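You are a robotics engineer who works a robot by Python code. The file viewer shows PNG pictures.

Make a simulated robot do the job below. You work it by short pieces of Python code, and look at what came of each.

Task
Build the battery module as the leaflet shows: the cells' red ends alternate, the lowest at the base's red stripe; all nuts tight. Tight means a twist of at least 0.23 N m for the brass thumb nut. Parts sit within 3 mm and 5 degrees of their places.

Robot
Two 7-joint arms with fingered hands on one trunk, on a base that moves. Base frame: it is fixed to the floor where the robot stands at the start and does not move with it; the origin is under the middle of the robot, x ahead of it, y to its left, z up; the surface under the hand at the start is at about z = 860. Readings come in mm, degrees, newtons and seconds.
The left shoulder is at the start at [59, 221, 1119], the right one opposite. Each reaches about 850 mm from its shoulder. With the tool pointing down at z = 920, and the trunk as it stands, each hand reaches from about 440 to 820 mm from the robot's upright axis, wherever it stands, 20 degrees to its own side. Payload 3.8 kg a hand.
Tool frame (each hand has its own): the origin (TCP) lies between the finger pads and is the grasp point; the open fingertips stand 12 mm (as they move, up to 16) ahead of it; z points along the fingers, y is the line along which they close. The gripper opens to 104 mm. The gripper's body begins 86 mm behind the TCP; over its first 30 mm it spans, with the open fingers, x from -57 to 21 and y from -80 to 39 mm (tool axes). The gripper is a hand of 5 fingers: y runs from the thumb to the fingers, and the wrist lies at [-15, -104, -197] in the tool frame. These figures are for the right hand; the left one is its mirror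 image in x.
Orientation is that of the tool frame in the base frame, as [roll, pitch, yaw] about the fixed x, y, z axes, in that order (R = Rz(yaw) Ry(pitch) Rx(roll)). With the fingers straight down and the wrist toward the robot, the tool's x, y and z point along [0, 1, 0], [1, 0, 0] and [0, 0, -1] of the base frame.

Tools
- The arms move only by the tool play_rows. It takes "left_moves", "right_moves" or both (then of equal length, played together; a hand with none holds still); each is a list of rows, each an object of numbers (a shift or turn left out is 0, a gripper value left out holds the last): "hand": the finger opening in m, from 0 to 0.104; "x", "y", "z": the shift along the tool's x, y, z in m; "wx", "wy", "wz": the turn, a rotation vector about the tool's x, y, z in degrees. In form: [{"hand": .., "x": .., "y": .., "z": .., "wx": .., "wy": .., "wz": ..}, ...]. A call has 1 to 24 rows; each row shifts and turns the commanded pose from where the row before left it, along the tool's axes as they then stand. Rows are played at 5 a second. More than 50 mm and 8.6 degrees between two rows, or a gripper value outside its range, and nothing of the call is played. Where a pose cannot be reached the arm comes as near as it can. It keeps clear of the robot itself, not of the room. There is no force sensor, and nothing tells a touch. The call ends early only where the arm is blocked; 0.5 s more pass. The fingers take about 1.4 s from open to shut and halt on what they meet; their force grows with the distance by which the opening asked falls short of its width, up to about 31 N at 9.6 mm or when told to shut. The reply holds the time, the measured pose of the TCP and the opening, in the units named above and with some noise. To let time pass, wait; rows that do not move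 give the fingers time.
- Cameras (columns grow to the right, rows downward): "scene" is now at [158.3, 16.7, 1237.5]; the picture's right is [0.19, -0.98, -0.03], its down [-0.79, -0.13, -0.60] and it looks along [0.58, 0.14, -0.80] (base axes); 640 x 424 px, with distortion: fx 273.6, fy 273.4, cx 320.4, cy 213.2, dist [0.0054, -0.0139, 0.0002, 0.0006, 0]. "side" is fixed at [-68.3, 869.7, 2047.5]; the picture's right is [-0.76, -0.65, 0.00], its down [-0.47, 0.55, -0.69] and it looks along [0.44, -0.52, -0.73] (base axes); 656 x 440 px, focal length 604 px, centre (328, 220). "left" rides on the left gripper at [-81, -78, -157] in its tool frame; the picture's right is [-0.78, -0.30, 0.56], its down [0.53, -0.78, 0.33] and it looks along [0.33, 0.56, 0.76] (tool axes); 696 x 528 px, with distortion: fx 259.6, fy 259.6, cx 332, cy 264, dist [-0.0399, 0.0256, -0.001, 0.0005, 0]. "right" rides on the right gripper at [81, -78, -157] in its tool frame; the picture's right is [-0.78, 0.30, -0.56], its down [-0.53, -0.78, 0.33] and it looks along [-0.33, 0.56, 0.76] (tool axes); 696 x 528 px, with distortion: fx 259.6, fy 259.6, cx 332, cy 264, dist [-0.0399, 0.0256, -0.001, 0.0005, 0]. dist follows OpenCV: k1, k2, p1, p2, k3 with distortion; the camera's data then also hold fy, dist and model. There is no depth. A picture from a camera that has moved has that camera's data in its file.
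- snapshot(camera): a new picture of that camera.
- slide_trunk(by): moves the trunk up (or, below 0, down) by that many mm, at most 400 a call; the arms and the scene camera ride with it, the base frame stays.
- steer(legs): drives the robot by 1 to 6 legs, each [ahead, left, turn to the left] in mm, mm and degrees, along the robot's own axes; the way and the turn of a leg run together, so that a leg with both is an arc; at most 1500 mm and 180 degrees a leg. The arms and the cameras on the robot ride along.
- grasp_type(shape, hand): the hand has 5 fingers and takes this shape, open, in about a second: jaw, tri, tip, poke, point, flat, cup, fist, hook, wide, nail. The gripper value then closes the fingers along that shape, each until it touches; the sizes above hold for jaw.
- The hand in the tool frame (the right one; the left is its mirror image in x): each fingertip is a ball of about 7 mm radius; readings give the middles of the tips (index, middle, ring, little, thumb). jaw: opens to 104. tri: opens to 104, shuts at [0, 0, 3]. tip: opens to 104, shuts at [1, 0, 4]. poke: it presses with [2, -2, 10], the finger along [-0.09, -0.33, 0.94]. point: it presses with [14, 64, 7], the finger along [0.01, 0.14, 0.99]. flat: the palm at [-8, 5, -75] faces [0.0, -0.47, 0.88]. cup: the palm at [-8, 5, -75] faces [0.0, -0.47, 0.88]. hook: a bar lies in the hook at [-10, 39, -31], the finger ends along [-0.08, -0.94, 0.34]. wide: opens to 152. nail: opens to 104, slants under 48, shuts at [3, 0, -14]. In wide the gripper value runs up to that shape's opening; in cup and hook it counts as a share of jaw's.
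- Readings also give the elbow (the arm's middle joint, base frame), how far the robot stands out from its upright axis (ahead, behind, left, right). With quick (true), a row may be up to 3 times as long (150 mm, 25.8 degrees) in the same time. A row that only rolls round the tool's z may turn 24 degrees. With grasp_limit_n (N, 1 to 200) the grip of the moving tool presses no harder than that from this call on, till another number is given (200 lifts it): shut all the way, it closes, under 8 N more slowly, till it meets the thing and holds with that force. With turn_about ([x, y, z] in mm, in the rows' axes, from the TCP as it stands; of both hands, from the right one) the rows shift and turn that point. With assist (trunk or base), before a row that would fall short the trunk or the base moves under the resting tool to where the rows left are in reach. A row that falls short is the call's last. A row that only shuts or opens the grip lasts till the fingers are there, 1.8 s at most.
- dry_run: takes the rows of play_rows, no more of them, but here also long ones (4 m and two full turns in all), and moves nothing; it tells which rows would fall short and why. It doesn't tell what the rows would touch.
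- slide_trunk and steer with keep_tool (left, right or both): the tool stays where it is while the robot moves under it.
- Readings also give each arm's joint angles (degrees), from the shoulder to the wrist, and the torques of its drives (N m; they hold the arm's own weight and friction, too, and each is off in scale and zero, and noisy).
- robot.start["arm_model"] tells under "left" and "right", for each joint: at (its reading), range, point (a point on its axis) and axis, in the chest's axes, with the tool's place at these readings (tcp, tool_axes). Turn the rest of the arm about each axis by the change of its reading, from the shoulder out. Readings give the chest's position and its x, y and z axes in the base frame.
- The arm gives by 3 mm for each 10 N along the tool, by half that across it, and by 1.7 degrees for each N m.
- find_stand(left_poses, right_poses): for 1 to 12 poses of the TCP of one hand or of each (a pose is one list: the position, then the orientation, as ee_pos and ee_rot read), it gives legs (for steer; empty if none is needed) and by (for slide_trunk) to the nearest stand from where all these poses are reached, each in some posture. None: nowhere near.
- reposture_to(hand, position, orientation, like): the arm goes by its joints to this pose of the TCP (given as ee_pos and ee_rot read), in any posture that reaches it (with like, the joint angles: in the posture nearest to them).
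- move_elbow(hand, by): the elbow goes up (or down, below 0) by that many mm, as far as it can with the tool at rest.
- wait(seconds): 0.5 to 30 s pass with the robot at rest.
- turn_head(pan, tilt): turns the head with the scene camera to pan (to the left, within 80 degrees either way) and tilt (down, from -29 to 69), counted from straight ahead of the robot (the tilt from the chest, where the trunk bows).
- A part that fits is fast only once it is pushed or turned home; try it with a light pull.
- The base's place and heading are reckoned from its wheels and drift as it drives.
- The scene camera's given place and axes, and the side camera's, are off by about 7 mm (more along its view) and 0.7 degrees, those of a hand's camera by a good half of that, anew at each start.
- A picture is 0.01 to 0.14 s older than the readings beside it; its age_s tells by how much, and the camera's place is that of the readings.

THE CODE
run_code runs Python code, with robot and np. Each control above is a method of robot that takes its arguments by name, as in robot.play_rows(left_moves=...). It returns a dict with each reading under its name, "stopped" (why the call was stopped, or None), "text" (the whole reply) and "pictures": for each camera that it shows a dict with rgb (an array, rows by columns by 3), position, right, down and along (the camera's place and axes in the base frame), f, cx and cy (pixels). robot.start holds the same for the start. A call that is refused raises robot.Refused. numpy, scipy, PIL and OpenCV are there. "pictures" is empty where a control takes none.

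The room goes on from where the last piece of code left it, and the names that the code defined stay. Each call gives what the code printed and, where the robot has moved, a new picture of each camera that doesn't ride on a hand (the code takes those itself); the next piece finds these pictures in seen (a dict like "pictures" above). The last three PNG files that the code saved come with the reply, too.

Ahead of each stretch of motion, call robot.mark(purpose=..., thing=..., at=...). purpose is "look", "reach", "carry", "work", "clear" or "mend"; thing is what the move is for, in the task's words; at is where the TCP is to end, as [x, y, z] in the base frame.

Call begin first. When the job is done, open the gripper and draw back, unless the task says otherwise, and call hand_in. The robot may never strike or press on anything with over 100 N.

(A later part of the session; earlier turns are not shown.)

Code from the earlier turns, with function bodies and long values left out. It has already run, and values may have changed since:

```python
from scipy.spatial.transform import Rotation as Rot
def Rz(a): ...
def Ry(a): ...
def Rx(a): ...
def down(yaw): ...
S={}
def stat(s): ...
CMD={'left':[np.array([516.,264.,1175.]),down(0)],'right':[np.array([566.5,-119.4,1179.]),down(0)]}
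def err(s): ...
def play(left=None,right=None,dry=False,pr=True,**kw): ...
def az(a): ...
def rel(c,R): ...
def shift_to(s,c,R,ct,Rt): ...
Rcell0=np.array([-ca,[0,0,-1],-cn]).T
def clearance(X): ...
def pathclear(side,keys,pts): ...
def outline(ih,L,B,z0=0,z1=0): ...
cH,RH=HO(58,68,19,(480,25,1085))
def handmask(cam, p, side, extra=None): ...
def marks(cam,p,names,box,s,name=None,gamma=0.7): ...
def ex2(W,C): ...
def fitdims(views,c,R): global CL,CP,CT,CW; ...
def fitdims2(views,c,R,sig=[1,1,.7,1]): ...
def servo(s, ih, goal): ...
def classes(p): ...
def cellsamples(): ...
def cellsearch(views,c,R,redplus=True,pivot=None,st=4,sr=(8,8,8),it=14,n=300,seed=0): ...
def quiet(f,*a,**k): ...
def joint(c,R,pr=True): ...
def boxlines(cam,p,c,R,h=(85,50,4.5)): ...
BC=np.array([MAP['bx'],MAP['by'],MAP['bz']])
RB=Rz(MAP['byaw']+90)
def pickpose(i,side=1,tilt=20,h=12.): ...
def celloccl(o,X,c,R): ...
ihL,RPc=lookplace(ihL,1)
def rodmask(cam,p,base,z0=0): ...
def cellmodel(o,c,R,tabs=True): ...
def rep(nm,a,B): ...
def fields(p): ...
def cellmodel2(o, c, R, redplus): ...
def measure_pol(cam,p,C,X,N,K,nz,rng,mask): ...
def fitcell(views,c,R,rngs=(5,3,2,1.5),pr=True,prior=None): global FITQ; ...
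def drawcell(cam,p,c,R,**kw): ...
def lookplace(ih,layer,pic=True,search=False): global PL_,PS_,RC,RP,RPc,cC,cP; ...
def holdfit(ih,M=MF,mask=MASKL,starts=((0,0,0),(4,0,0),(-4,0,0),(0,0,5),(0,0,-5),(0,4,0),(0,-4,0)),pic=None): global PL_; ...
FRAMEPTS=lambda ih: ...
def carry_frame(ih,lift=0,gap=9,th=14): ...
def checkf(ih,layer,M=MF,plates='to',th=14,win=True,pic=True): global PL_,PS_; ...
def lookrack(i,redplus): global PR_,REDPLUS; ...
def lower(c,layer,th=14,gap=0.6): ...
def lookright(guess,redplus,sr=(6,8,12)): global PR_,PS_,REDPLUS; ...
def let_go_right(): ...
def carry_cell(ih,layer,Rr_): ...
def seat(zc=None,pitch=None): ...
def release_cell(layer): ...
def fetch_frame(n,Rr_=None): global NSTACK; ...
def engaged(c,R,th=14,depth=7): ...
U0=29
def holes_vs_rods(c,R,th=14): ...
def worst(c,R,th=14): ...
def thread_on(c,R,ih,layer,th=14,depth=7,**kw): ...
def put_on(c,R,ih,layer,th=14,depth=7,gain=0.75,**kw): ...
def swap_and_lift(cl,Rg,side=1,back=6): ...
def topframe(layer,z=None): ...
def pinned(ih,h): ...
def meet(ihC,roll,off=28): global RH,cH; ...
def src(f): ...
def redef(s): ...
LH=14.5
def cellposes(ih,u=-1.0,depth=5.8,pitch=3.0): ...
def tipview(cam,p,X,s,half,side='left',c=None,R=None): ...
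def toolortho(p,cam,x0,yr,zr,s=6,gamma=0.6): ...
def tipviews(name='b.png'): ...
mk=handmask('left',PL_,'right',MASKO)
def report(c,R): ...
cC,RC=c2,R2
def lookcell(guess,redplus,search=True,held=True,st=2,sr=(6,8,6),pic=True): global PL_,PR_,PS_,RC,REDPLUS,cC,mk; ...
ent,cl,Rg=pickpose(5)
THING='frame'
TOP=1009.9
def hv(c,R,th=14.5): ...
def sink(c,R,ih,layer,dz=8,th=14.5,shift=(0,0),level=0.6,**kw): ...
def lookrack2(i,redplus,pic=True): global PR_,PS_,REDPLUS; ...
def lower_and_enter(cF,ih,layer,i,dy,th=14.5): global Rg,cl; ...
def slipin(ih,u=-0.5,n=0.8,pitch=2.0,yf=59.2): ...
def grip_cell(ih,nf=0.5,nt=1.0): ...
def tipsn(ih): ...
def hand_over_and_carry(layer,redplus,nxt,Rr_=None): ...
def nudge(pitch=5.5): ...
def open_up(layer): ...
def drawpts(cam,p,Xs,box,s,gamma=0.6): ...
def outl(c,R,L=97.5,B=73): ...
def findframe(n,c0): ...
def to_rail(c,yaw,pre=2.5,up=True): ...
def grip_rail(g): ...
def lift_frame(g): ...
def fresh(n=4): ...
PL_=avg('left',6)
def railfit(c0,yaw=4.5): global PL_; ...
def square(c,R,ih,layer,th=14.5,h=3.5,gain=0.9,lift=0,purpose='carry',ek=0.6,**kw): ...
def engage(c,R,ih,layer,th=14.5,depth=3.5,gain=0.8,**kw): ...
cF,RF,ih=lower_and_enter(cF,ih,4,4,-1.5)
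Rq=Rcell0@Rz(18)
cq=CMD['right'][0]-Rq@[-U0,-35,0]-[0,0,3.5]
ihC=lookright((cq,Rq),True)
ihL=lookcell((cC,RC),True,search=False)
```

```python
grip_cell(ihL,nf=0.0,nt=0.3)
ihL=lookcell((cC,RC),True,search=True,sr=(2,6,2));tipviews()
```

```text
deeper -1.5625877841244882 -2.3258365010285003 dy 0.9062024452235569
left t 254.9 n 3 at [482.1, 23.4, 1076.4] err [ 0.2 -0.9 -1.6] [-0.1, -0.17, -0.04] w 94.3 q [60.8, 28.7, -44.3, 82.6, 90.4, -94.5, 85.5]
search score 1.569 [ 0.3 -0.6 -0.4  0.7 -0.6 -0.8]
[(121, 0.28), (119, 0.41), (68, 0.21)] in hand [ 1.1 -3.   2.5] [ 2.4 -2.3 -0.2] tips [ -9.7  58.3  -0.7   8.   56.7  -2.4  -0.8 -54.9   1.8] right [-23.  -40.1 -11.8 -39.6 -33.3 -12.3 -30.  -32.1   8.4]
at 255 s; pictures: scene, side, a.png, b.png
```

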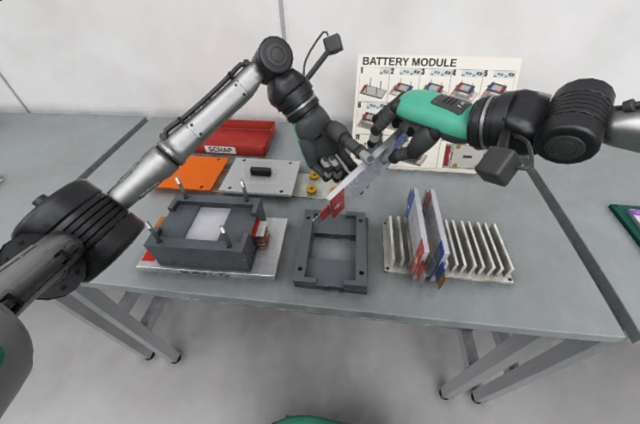

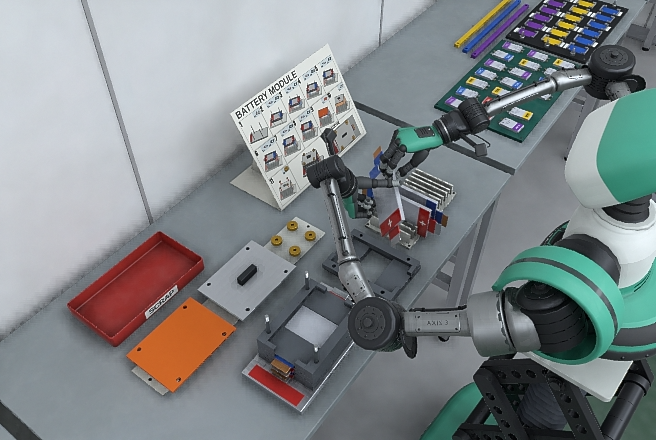

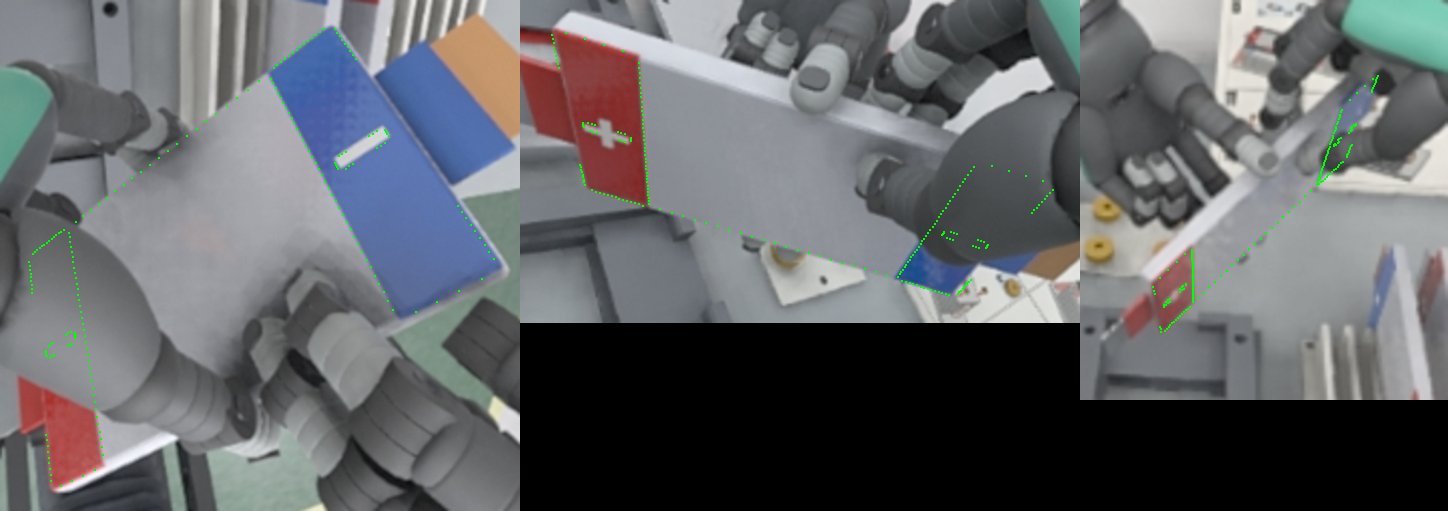

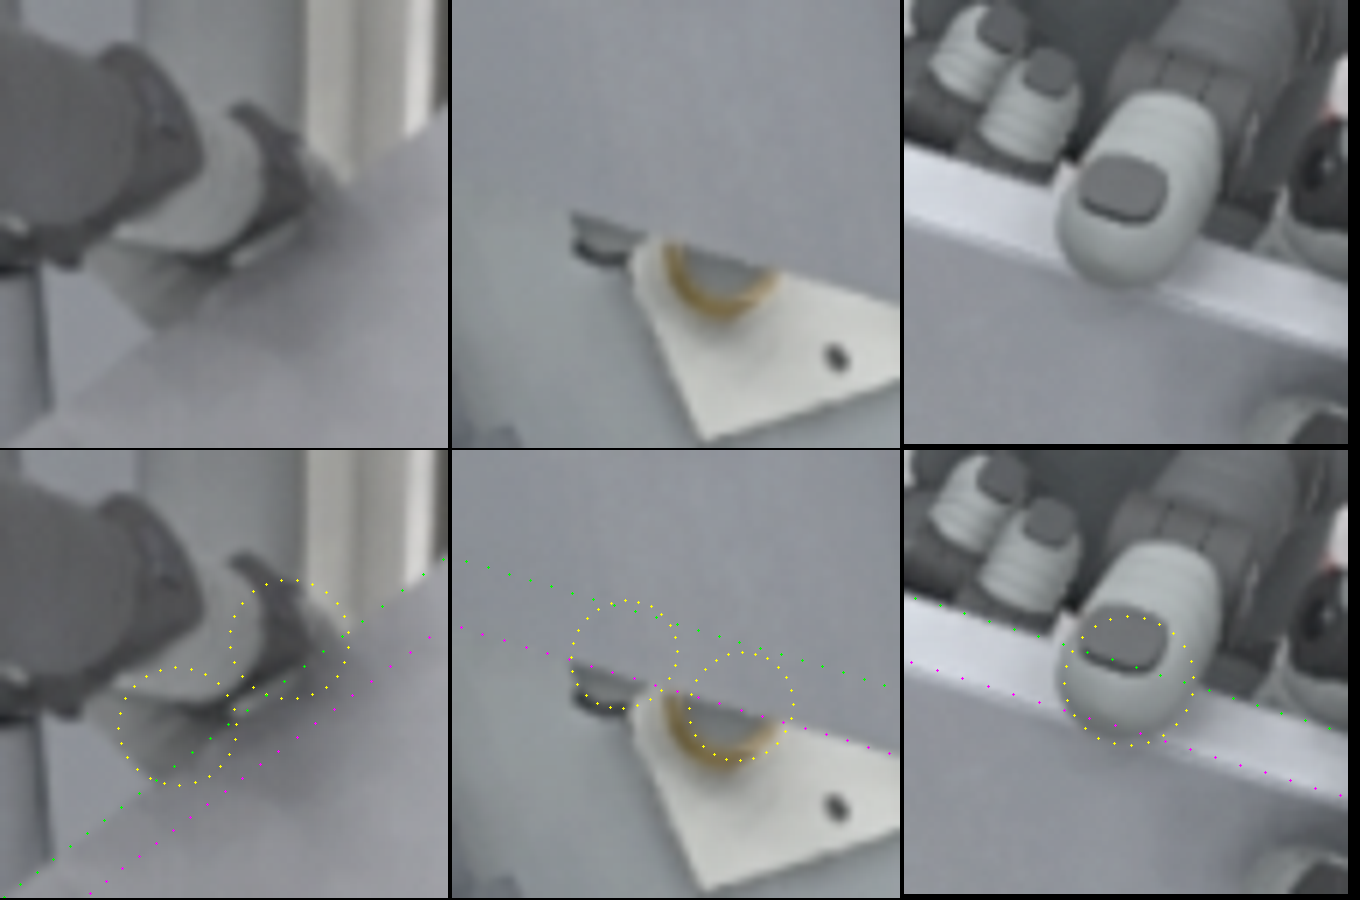

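```python
def hand_over_and_carry(layer,redplus,nxt,Rr_=None):
    let_go_right()
    ih=lookcell((cC,RC),redplus,search=False,held=False,pic=False);assert tipsn(ih).min()>-5
    c,R=fitcell([('left',PL_,mk,1)],cC,RC,rngs=(3,2,1.5),pr=False);ih=report(c,R)
    if nxt:
        ent,_,Rg_=pickpose(nxt);Rr_=[dict(p=ent+[0,-1.5,45],R=Rg_,via=[520,-150,1170],h=0.017,n=20)]
    if Rr_: pathclear('right',Rr_,[[0,0,10],[10,20,10],[-10,-20,10]])
    carry_cell(ih,layer,Rr_)
    return lookplace(ih,layer,search=True)
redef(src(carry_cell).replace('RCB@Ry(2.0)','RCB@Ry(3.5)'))
ihL=hand_over_and_carry(5,True,3)
```

```text
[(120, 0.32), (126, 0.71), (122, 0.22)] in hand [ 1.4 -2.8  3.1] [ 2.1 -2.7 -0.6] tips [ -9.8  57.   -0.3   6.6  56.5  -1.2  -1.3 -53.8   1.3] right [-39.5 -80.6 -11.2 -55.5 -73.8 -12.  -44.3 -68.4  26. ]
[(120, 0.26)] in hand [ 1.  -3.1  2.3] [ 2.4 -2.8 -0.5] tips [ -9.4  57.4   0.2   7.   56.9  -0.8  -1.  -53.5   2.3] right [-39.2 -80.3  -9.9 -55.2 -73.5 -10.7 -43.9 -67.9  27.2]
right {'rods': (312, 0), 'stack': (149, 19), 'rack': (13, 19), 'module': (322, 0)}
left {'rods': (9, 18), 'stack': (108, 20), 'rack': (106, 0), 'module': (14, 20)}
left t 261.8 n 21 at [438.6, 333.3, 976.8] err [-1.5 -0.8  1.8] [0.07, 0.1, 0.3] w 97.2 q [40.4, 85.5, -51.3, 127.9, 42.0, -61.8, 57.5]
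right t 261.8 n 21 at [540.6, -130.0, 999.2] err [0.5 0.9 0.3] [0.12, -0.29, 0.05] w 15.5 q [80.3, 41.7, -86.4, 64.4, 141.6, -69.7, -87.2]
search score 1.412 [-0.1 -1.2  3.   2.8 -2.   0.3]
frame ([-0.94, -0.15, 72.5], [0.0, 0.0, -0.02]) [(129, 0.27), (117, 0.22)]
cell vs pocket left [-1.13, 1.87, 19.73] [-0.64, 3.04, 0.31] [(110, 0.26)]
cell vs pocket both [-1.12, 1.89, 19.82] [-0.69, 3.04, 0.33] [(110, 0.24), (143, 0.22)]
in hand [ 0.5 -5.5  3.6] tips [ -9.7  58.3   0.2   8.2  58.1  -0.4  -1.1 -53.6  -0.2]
at 262 s; pictures: scene, side, a.png
```

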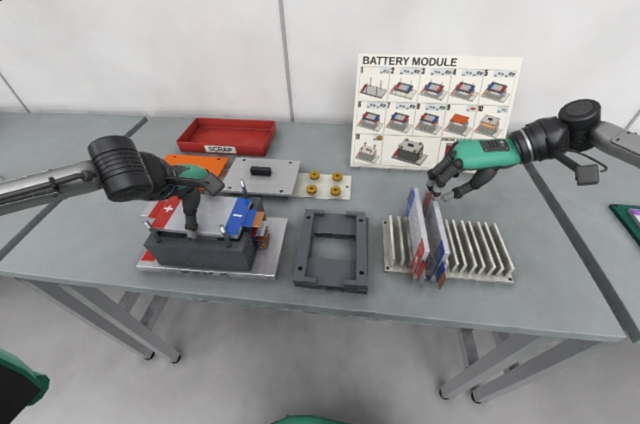

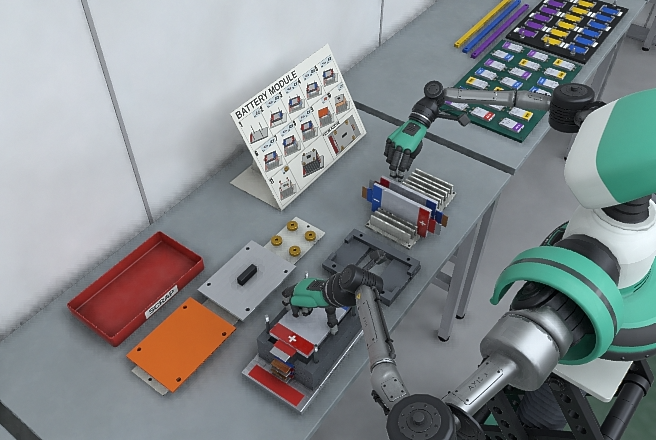

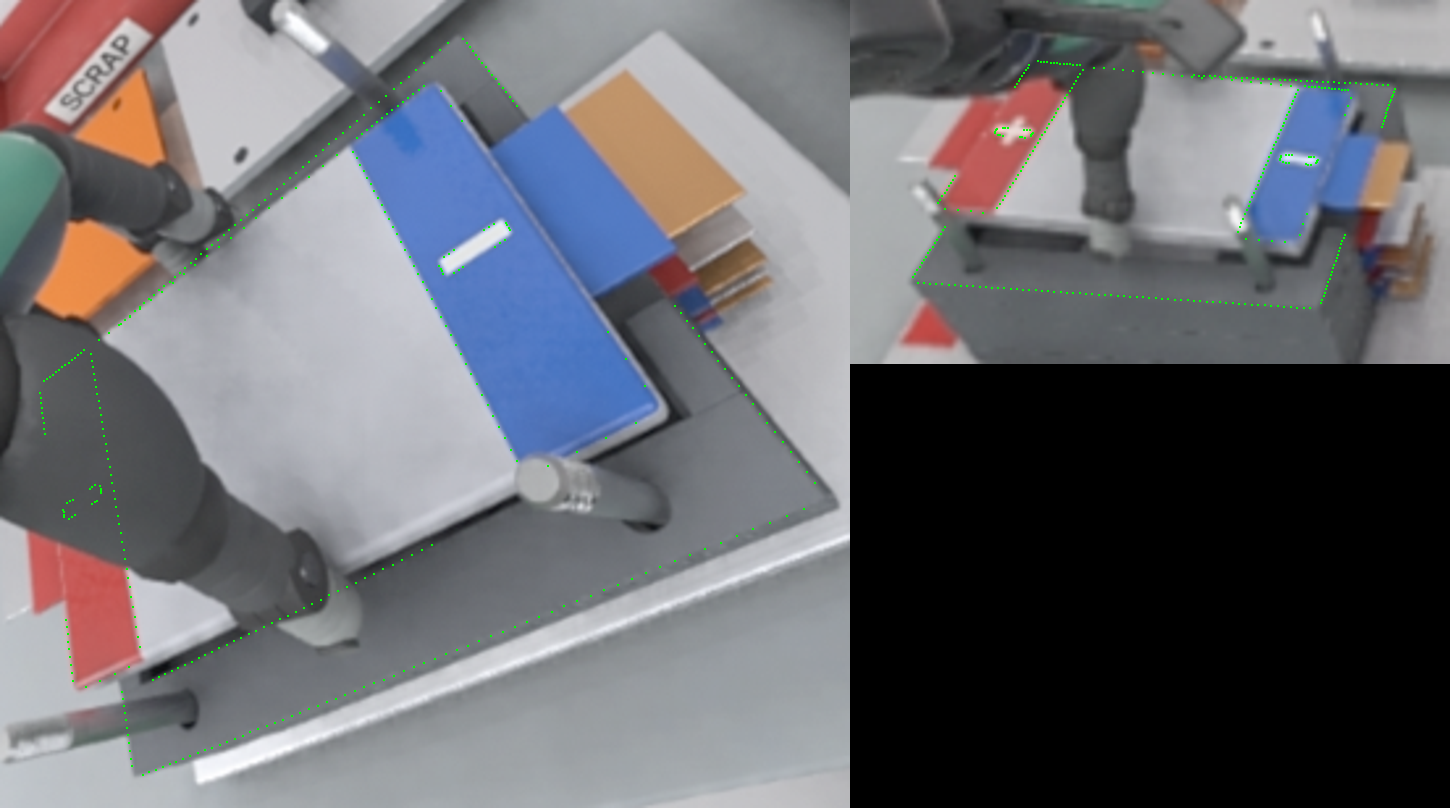

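```python
seat(pitch=6.0)
ihL=lookplace(ihL,5)
```

```text
left t 263.3 n 4 at [441.5, 335.0, 965.5] err [-0.5  0.1  2.3] [0.04, -0.1, -0.01] w 75.4 q [40.1, 82.3, -52.0, 126.7, 38.8, -65.2, 56.5]
frame ([-0.87, -0.05, 72.5], [0.0, 0.0, 0.05]) [(189, 0.21), (164, 0.13)]
cell vs pocket left [-0.3, -0.13, -0.36] [-0.01, 4.42, -0.06] [(103, 0.26)]
cell vs pocket both [-0.39, -0.16, -4.62] [0.12, 0.39, 0.16] [(101, 0.21), (150, 0.23)]
in hand [-1.5 -6.3 16.5] tips [ -9.5  53.3 -14.1   8.1  40.2 -15.1  -0.3 -41.4 -11.7]
at 264 s; pictures: scene, side, a.png
```

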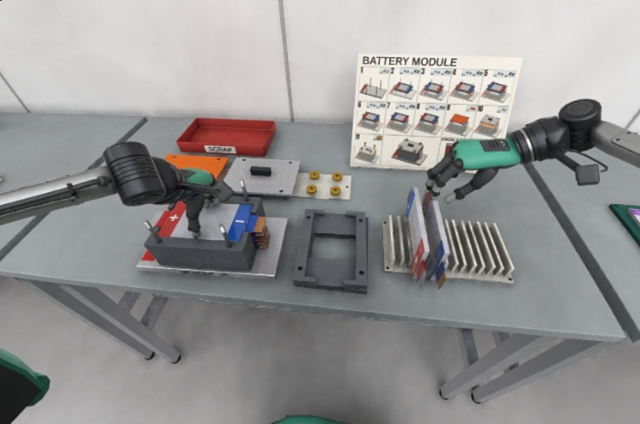

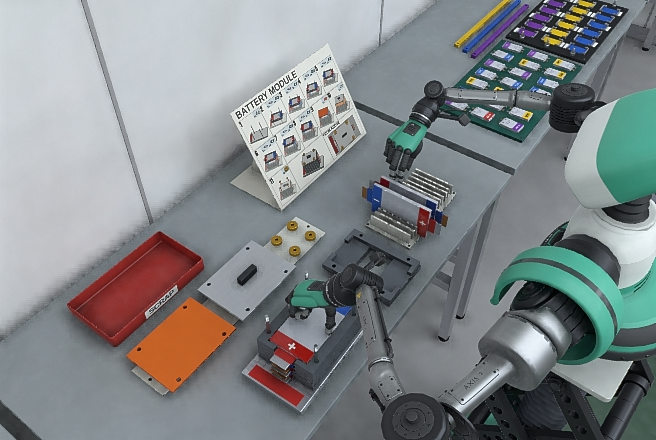

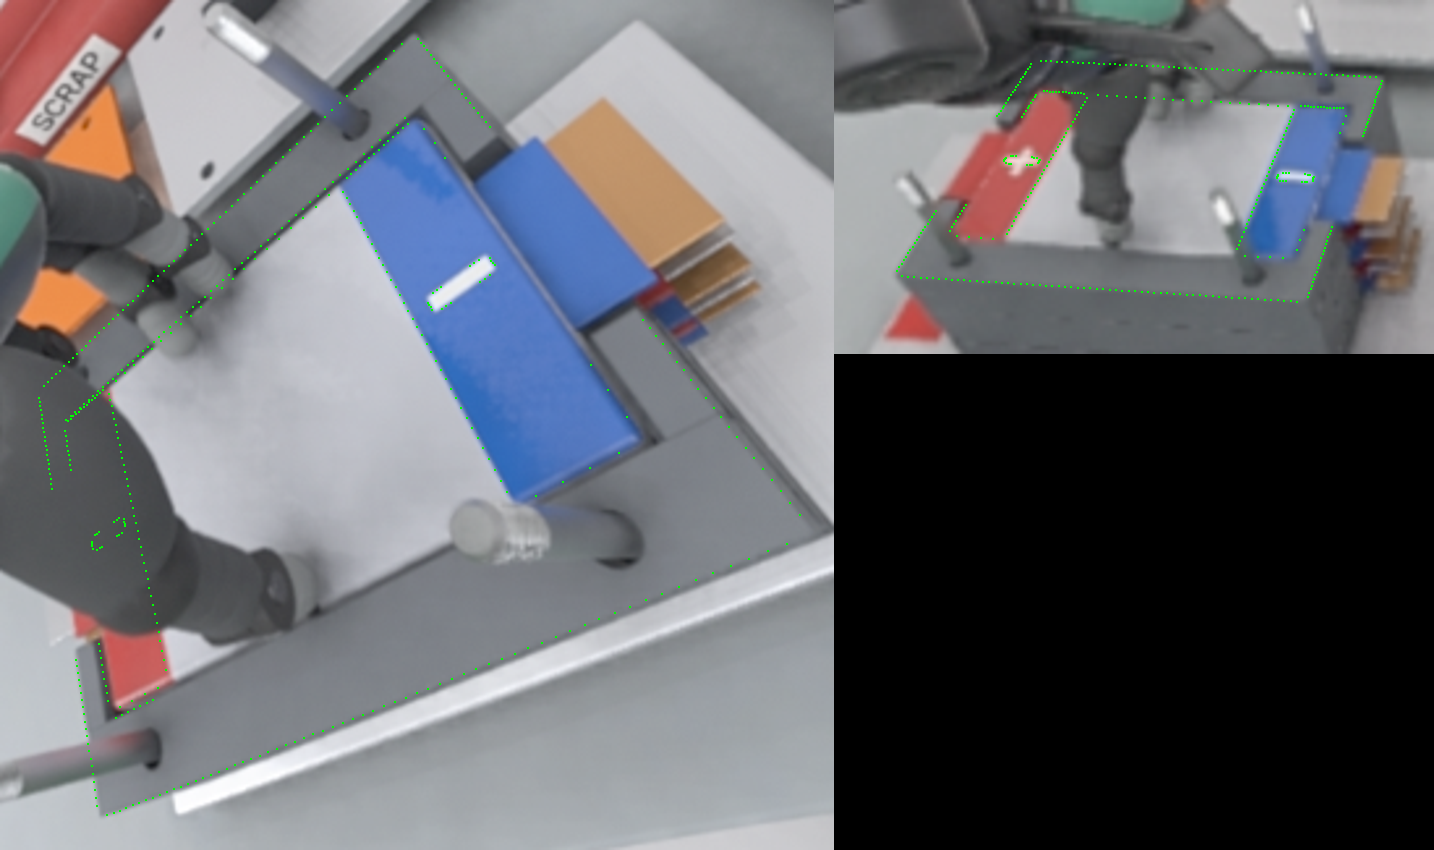

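```python
p,R=CMD['left']
robot.mark(purpose='clear',thing='cell',at=(p+[0,0,18]).round().tolist())
play([dict(p=p+[0,0,6],h=0.078,n=1),dict(p=p+[0,0,18],n=1)])
_=lookplace([cP+[0,0,-5],RPc],5)
fc2=findframe(2,(471,70))
```

```text
left t 264.8 n 2 at [440.4, 335.5, 981.6] err [-1.6  0.6  0.4] [0.05, -0.2, -0.12] w 79.1 q [41.3, 83.4, -50.5, 127.8, 41.4, -66.4, 55.4]
frame ([-0.9, -0.12, 72.5], [0.0, 0.0, 0.05]) [(208, 0.25), (171, 0.13)]
cell vs pocket left [-0.37, -0.11, -5.11] [-0.38, -0.2, 0.15] [(125, 0.23)]
cell vs pocket both [-0.36, -0.08, -4.99] [-0.31, -0.19, 0.17] [(125, 0.22), (152, 0.19)]
in hand [-5. -6. 34.] tips [-10.2  51.2 -30.    8.5  52.2 -33.    0.1 -42.1 -29.8]
fit [(352, 0.21)] c [471.2, 74.76, 887.5] rpy [0.0, 0.0, 5.74]
at 265 s; pictures: scene, side, a.png, b.png
```

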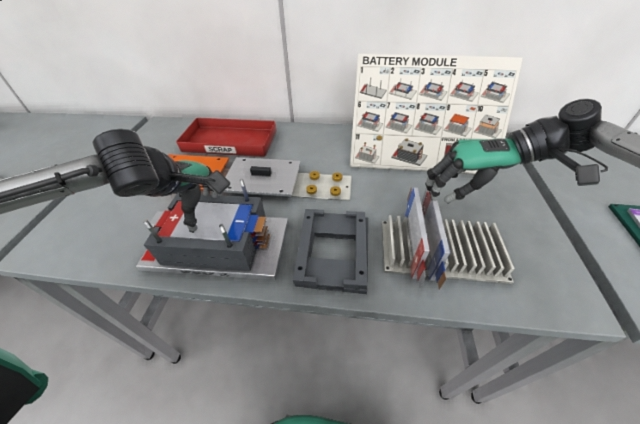

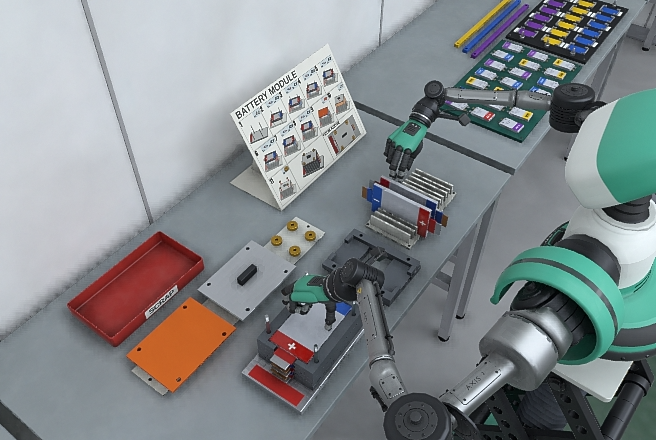

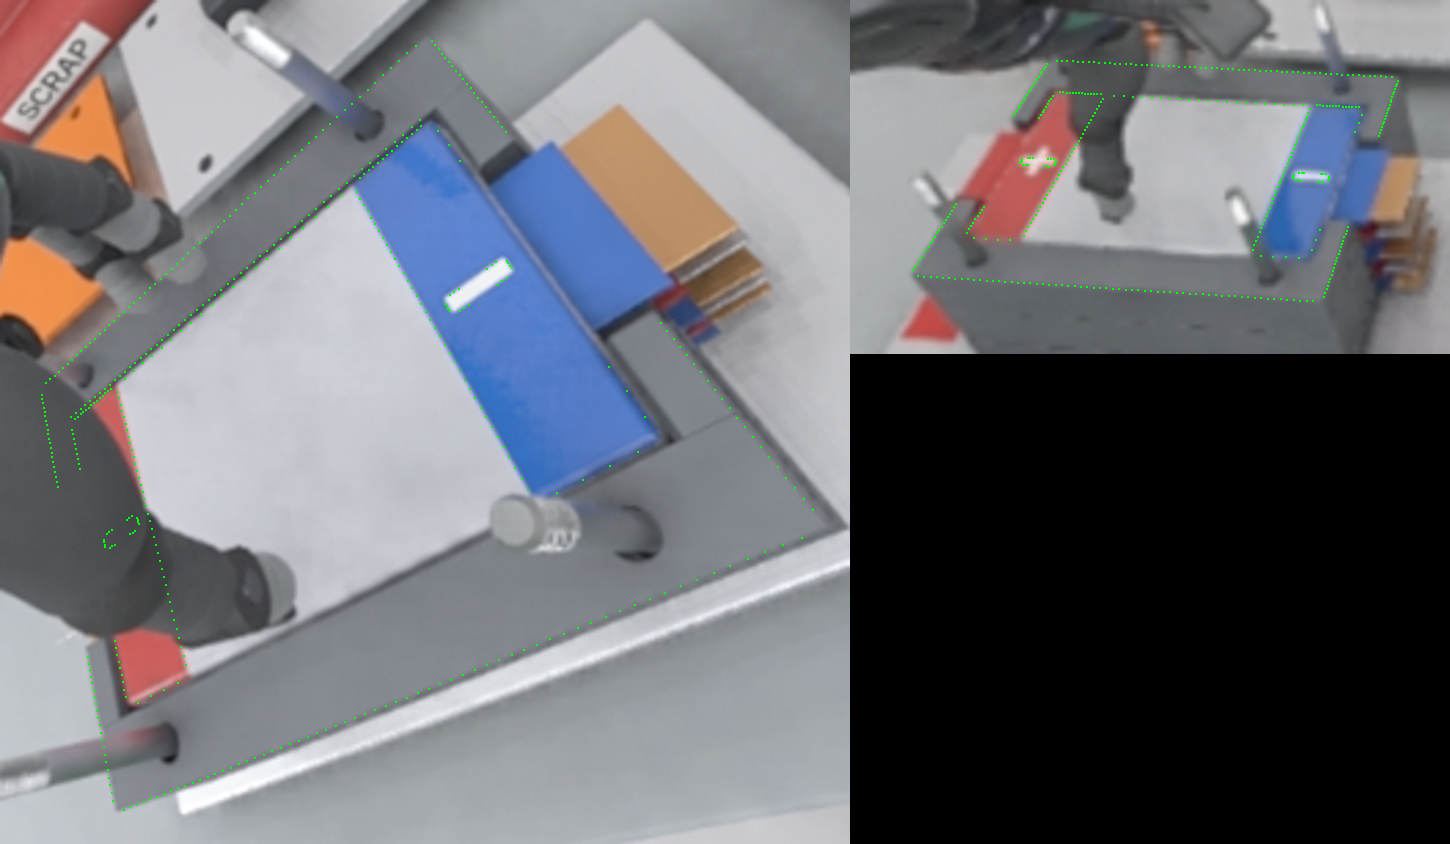

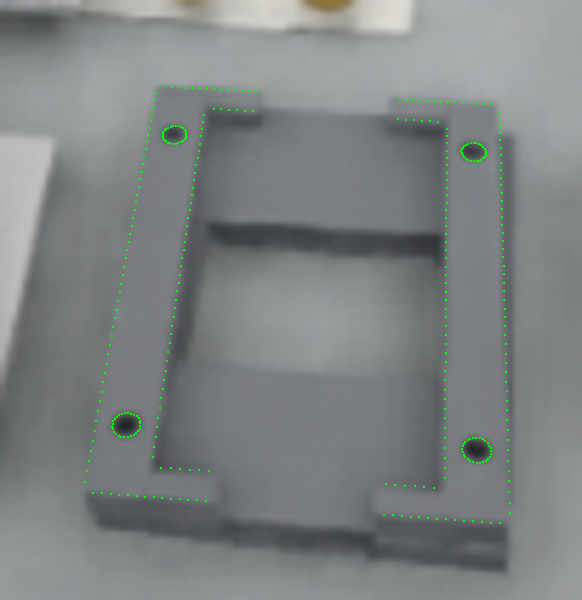

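```python
def to_rail(c,yaw,pre=4.0,dz=4.5,out=2.0,h=0.038):
    R=down(yaw-90)@Rx(pre);g=c+(62+out)*az(yaw-90)+[0,0,-dz]
    pl=CMD['left'][0];up_=np.array([pl[0],pl[1],max(pl[2],TOP+22)]);hov=g+[0,0,0];hov[2]=max(g[2]+35,985)
    L=[dict(p=up_,h=0.07,v=32),dict(p=hov,R=R,via=(up_+hov)/2+[0,-30,75],h=h,n=13),dict(p=g+[0,0,12],v=30),dict(p=g,n=2)]
    return L,g,R
def spread(s='left'):
    t=np.array(S[s+'_fingertips']);return t[:2,1].mean()-t[4,1]
L,g,Rs=to_rail(fc2[0],fc2[1])
robot.mark(purpose='reach',thing='frame',at=g.round().tolist())
play(L);assert np.abs(err('left')[0]).max()<3.5
g=g+4*az(fc2[1]-90)
play([dict(h=0.0,n=1),dict(p=g,n=2)],grasp_limit_n=18);print('spread',spread());stat('left')
t=railfit(fc2[0]+[1,-4,0],5.0)
```

```text
left t 269.1 n 20 at [478.6, 11.3, 884.0] err [1.  0.2 1. ] [0.3, 0.03, 0.16] w 36.9 q [55.6, 27.2, -64.3, 84.0, 77.0, -66.1, -39.6]
left t 271.0 n 3 at [478.9, 8.4, 884.9] err [0.9 1.3 1.9] [0.41, -0.06, 0.16] w 18.7 q [55.6, 26.9, -64.3, 83.9, 76.7, -66.0, -39.2]
spread 32.550000000000004
left [478.9, 8.4, 884.9] [-175.6, -0.1, 5.9] w 18.7 q [55.6, 26.9, -64.3, 83.9, 76.7, -66.0, -39.2] tq [13.96, -0.01, 4.92, 5.66, 0.19, 0.47, -0.07] tips [[-8.1, 16.3, 3.2], [9.6, 16.6, 4.6], [25.4, -6.2, -60.0], [36.0, -6.8, -65.4], [0.3, -16.1, 3.1]]
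[(151, 0.12)] [472.2  72.8 887.3] [0.1 0.  5.7] tips in frame [ -7.8 -80.2  -8.3   9.9 -80.4  -9.8   0.5 -47.9  -5.8]
at 271 s; pictures: scene, side, a.png
```

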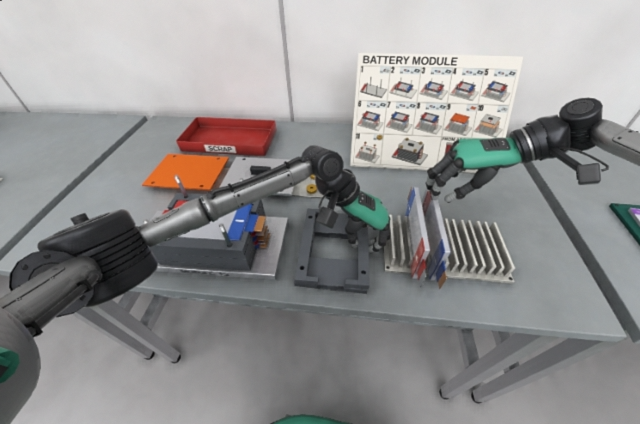

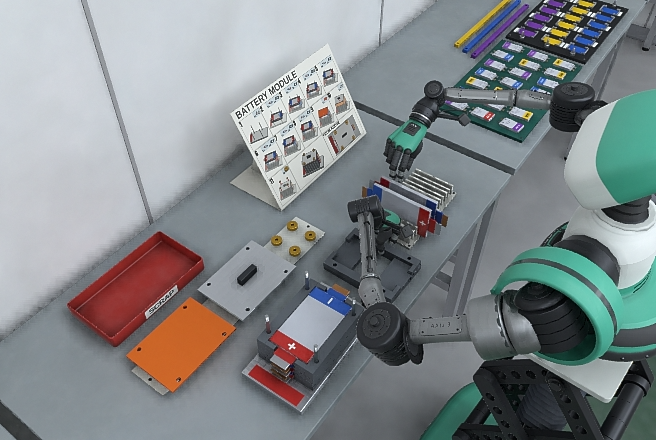

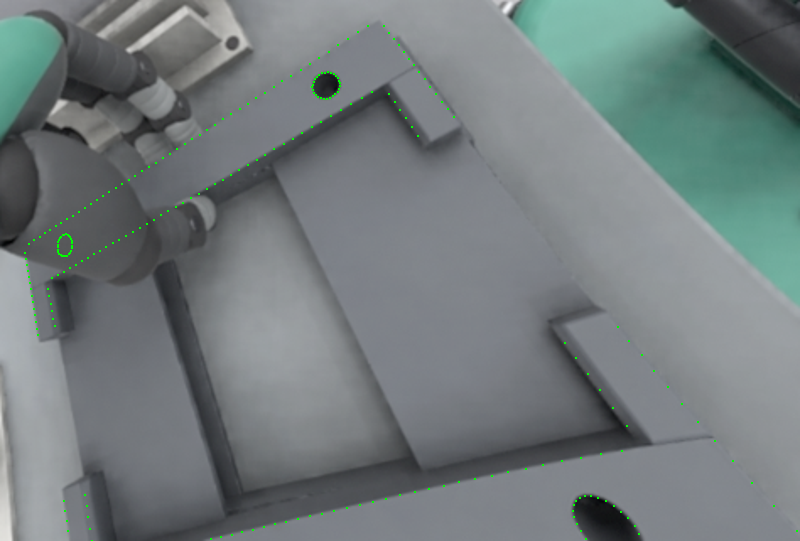

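```python
g=g+2*az(fc2[1]-90)
play([dict(p=g,n=1)],pr=False) if False else None
ih=lift_frame(g);NSTACK=1
L,hp=carry_frame(ih,gap=8);play(L)
cF,RF,ih=checkf(ih,5,th=14.5);H=hv(cF,RF)
```

```text
w 16.8
held (176, 0.17) [ -2.4 -64.4   5.6] [171.9   0.4  -1.9] world rpy [-4.1 -0.7  7.6]
tips in frame [ -7.5 -79.3  -9.1   9.  -78.8  -9.8   1.1 -48.2  -4.3]
left {'rods': (22, 14), 'stack': (90, 0), 'rack': (47, 0), 'module': (58, 3)}
left t 276.4 n 17 at [499.6, 343.8, 1032.1] err [-1.6  1.6  3.2] [0.38, -0.14, -0.19] w 16.8 q [54.8, 71.3, -46.8, 106.5, 64.7, -74.9, 34.9]
left  ([-0.32, 3.3, 154.94], [0.14, -0.63, -1.88]) [(177, 0.17)] [-0.2  0.3 -0.6 -0.  -0.  -0. ]
scene ([-0.33, 3.02, 154.82], [0.09, -0.73, -1.78]) [(340, 0.15)] [ 0.1  0.   0.1 -0.   0.   0. ]
both  ([-0.38, 3.29, 154.83], [0.08, -0.74, -1.85]) tips [ -7.3  15.6   3.6   9.8  16.2   2.8   0.3 -16.1   3.1]
FL [2.23, 1.51, 9.96] FR [-2.28, 1.11, 9.93] NL [1.89, 5.51, 8.34] NR [-2.62, 5.11, 8.31]
at 276 s; pictures: scene, side, a.png
```

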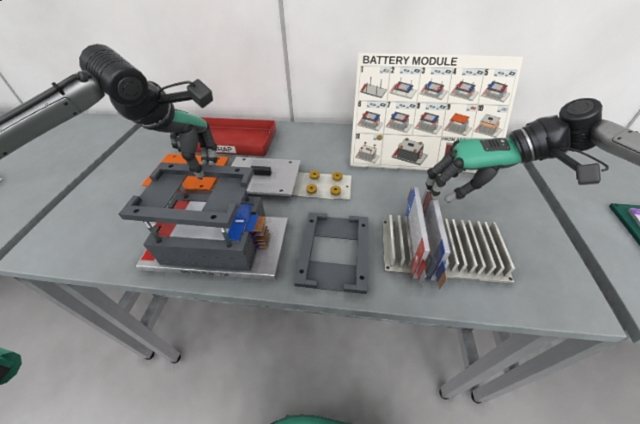

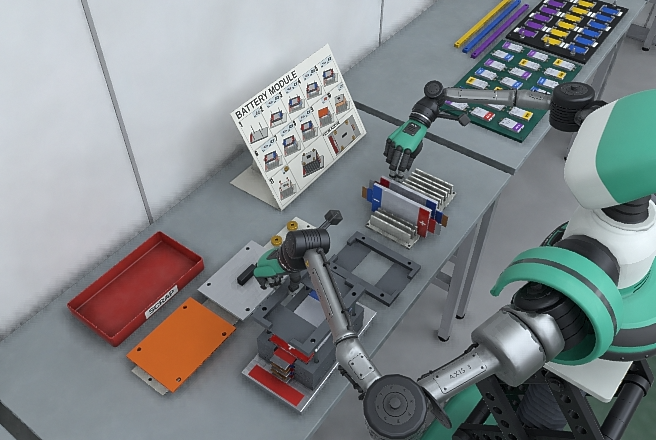

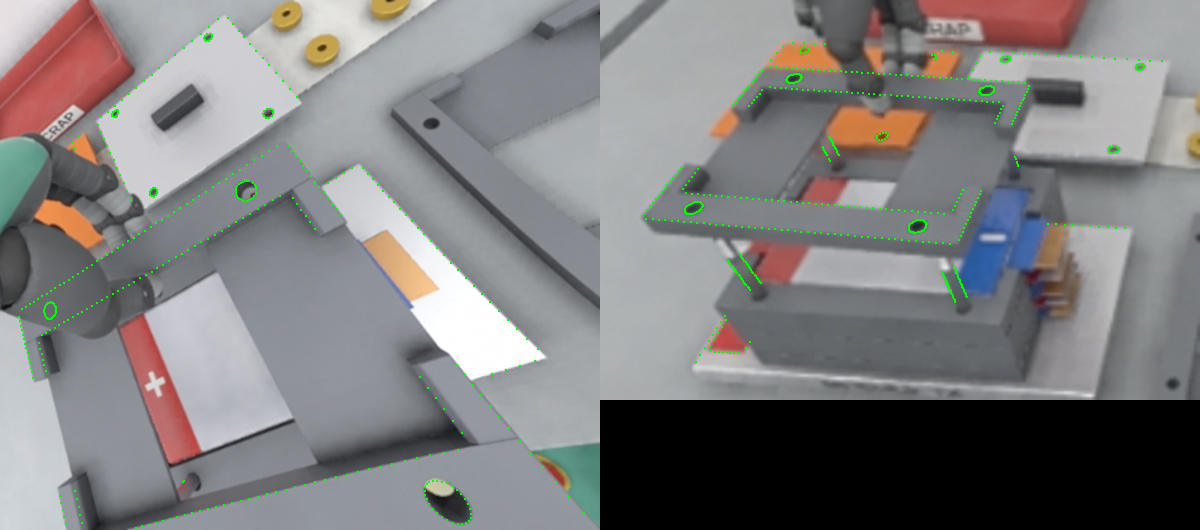

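```python
cF,RF,ih=square(cF,RF,ih,5,h=3.0,gain=0.9,ek=0.5)
```

```text
left t 277.3 n 2 at [499.5, 342.0, 1023.5] err [-1.2  0.5  1.5] [0.21, -0.22, 0.03] w 16.9 q [54.1, 71.0, -47.3, 106.6, 63.6, -75.2, 37.2]
left  ([-1.37, -0.17, 148.19], [0.12, 0.13, -0.01]) [(168, 0.15)] [-1.   0.8  0.9 -0.  -0.   0. ]
scene ([-1.7, -0.39, 147.81], [-0.13, 0.1, 0.14]) [(339, 0.14)] [ 0.1  0.1  0.1 -0.   0.  -0. ]
both  ([-1.55, -0.15, 147.84], [-0.08, -0.06, 0.05]) tips [ -7.3  15.6   3.6   9.8  16.2   2.8   0.3 -16.1   3.1]
FL [-1.6, -0.13, 2.1] FR [-1.48, -0.11, 2.3] NL [-1.59, -0.23, 1.98] NR [-1.47, -0.22, 2.19]
at 277 s; pictures: scene, side, a.png
```

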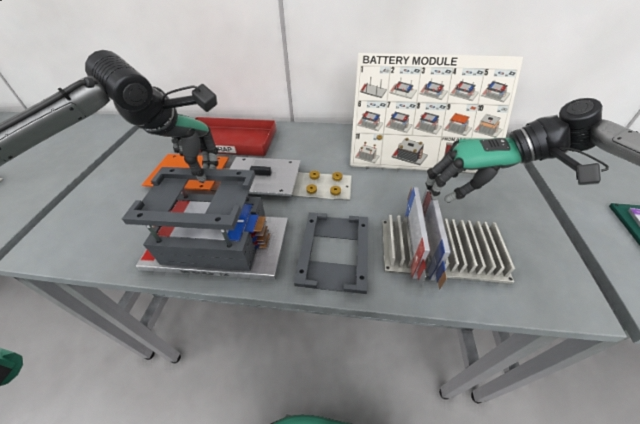

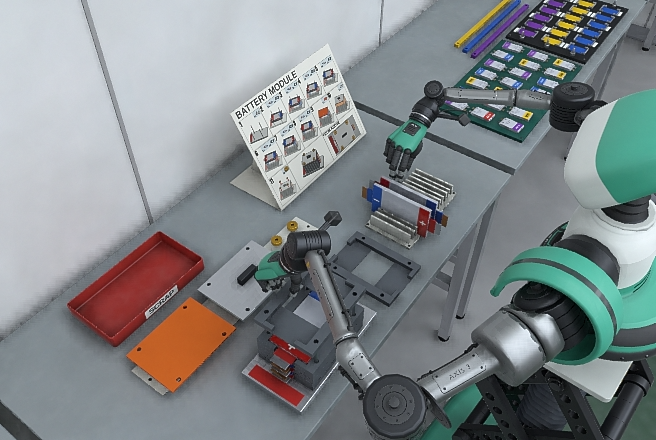

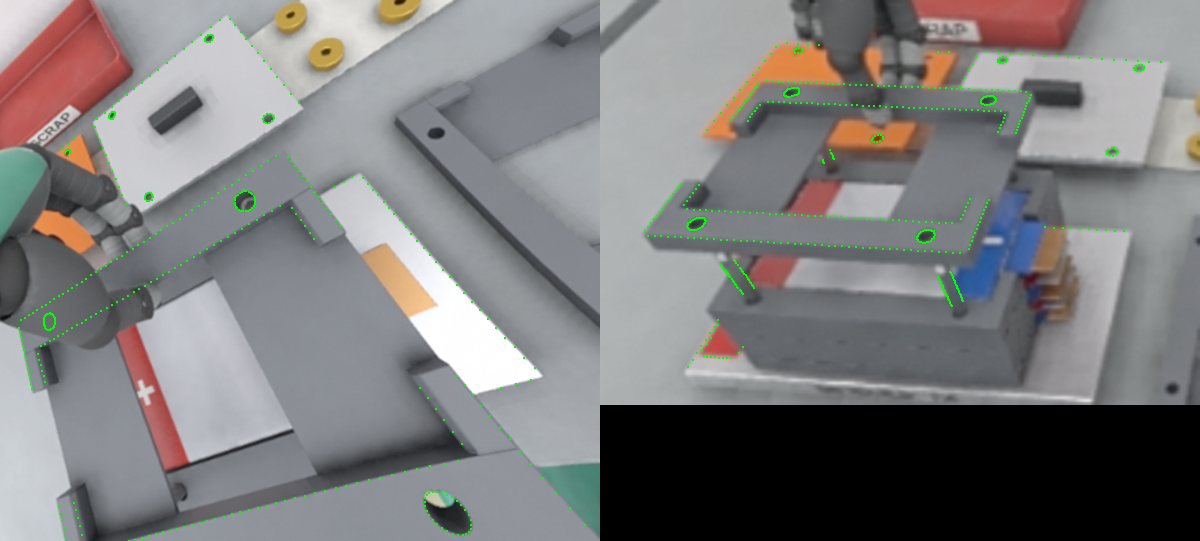

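```python
cF,RF,ih,ok=engage(cF,RF,ih,5,gain=0.9)
d3=lookrack2(3,False,pic=False)
```

```text
left t 278.6 n 5 at [502.8, 341.9, 1017.2] err [0.7 0.3 0.9] [-0.1, 0.0, 0.17] w 16.4 q [53.9, 70.1, -47.6, 105.5, 63.2, -74.9, 36.9]
left  ([0.98, -0.24, 142.51], [0.05, 0.67, 0.0]) [(167, 0.17)] [0.1 0.3 0.5 0.1 0.  0.1]
scene ([0.7, -0.61, 142.6], [-0.19, 0.67, 0.02]) [(336, 0.15)] [ 0.1  0.1  0.  -0.   0.  -0. ]
both  ([0.92, -0.21, 142.37], [-0.06, 0.61, 0.04]) tips [ -7.3  15.6   3.6   9.6  16.    3.2   0.3 -16.1   3.1]
FL [0.72, -0.19, -3.98] FR [0.81, -0.18, -4.0] NL [0.73, -0.27, -2.66] NR [0.82, -0.26, -2.68] 
ENGAGED
cell 3 top off [ 0.5 -1.4 -0.9] [(137, 0.31)] [0.4 0.  0.1]
at 279 s; pictures: scene, side, a.png
```

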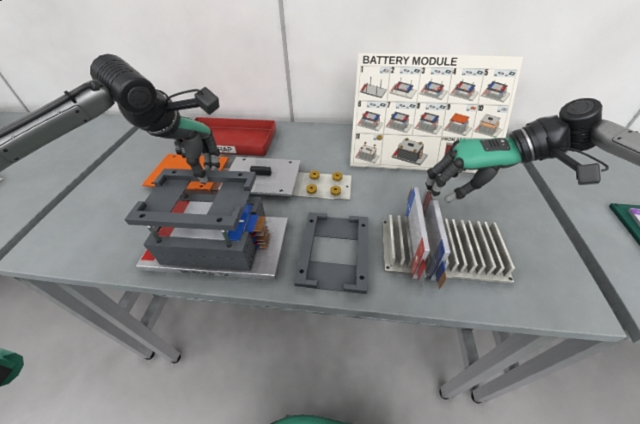

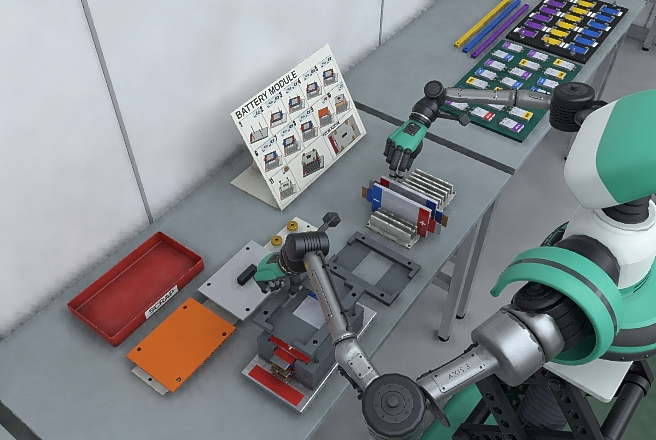

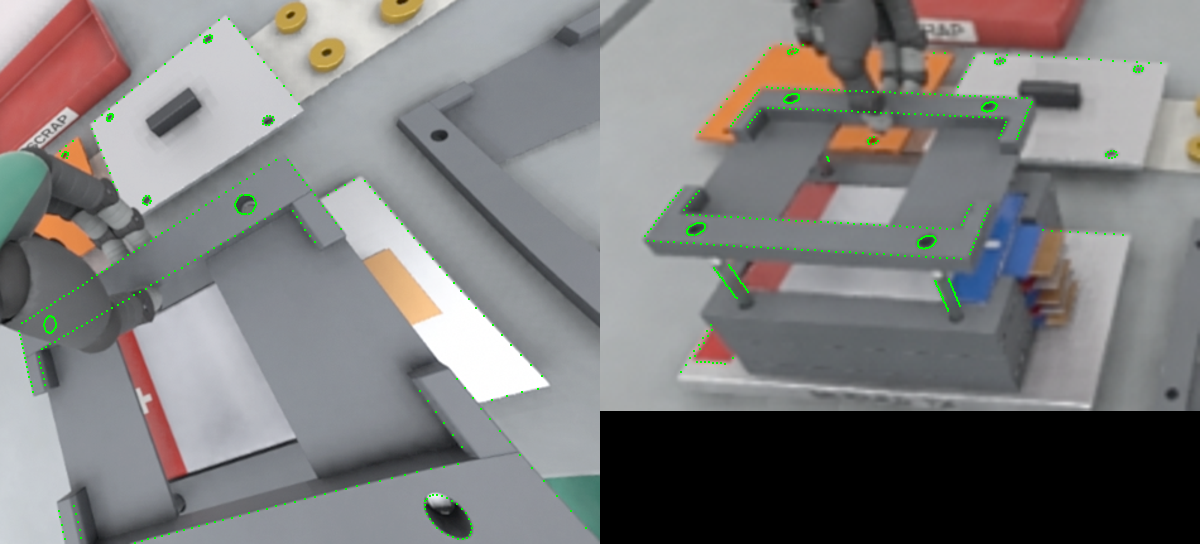

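```python
cF,RF,ih=lower_and_enter(cF,ih,5,3,-1.0)
assert abs(rel(cF,RF)[0][2]-LH*6)<2.5 and np.abs(err('right')[0]).max()<3
swap_and_lift(cl,Rg);NSTACK=1;NLAYER=6
Rq=Rcell0@Rz(18);cq=CMD['right'][0]-Rq@[-U0,-35,0]-[0,0,3.5]
ihC=lookright((cq,Rq),False)
_=topframe(6)
```

```text
left t 280.2 n 6 at [499.5, 341.9, 963.2] err [-1.9  0.2  1.7] [0.01, -0.09, 0.08] w 16.7 q [48.4, 69.7, -49.9, 104.5, 59.0, -68.0, 38.6]
right t 280.2 n 6 at [541.3, -129.7, 955.6] err [1.1 0.7 0.7] [0.21, -0.18, -0.05] w 15.4 q [75.3, 39.5, -84.5, 60.6, 140.0, -69.2, -91.0]
left  ([-0.3, -1.24, 88.04], [0.23, 0.28, -0.04]) [(153, 0.14)] [-0.3  0.   0.8  0.1  0.   0. ]
scene ([-0.53, -1.26, 87.36], [0.07, 0.07, 0.04]) [(322, 0.13)] [ 0.   0.1 -0.1 -0.   0.  -0. ]
both  ([-0.56, -1.26, 87.65], [0.09, -0.08, 0.03]) tips [-10.1  15.4   3.5   9.6  16.    3.2   0.3 -16.1   3.1]
should be z 87.0 right tips [  7.9  15.1   4.4  -8.8  14.4   4.3  -0.4 -16.3   2.6]
pinch 7.5 [  8.8   9.5   4.2  -7.8  10.8   3.6   0.5 -11.1   3.3] (array([ 1. ,  1.1, -0.8]), array([ 0. , -0.2, -0. ]))
left t 283.8 n 9 at [500.1, 344.0, 1042.3] err [-1.3  2.3  2.4] [0.2, 0.03, -0.03] w 69.7 q [57.6, 70.6, -47.9, 105.8, 65.3, -77.6, 36.4]
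right t 283.8 n 9 at [531.7, -128.0, 1102.2] err [-0.4  0.8  1.1] [0.11, -0.19, -0.15] w 6.1 q [91.3, 44.4, -83.8, 72.6, 135.0, -74.5, -71.1]
search score 1.546 [-0.7 -1.8  0.1 -3.8  1.1  1.9]
fit [(119, 0.27), (131, 0.38)] c [516.35, -125.93, 1053.53] rpy [-93.46, 19.67, -176.43]
rot [-3.3  0.1 19.7] tips in cell [-21.9 -41.9 -10.7 -38.1 -37.1  -9.8 -29.8 -36.5  10.7] tips [  8.7  10.6   4.   -8.1  10.1   3.   -0.7 -10.8   2.4]
top frame ([-0.29, -1.04, 87.28], [0.15, -0.05, -0.01]) [(232, 0.2), (355, 0.14)]
at 284 s; pictures: scene, side, a.png
```

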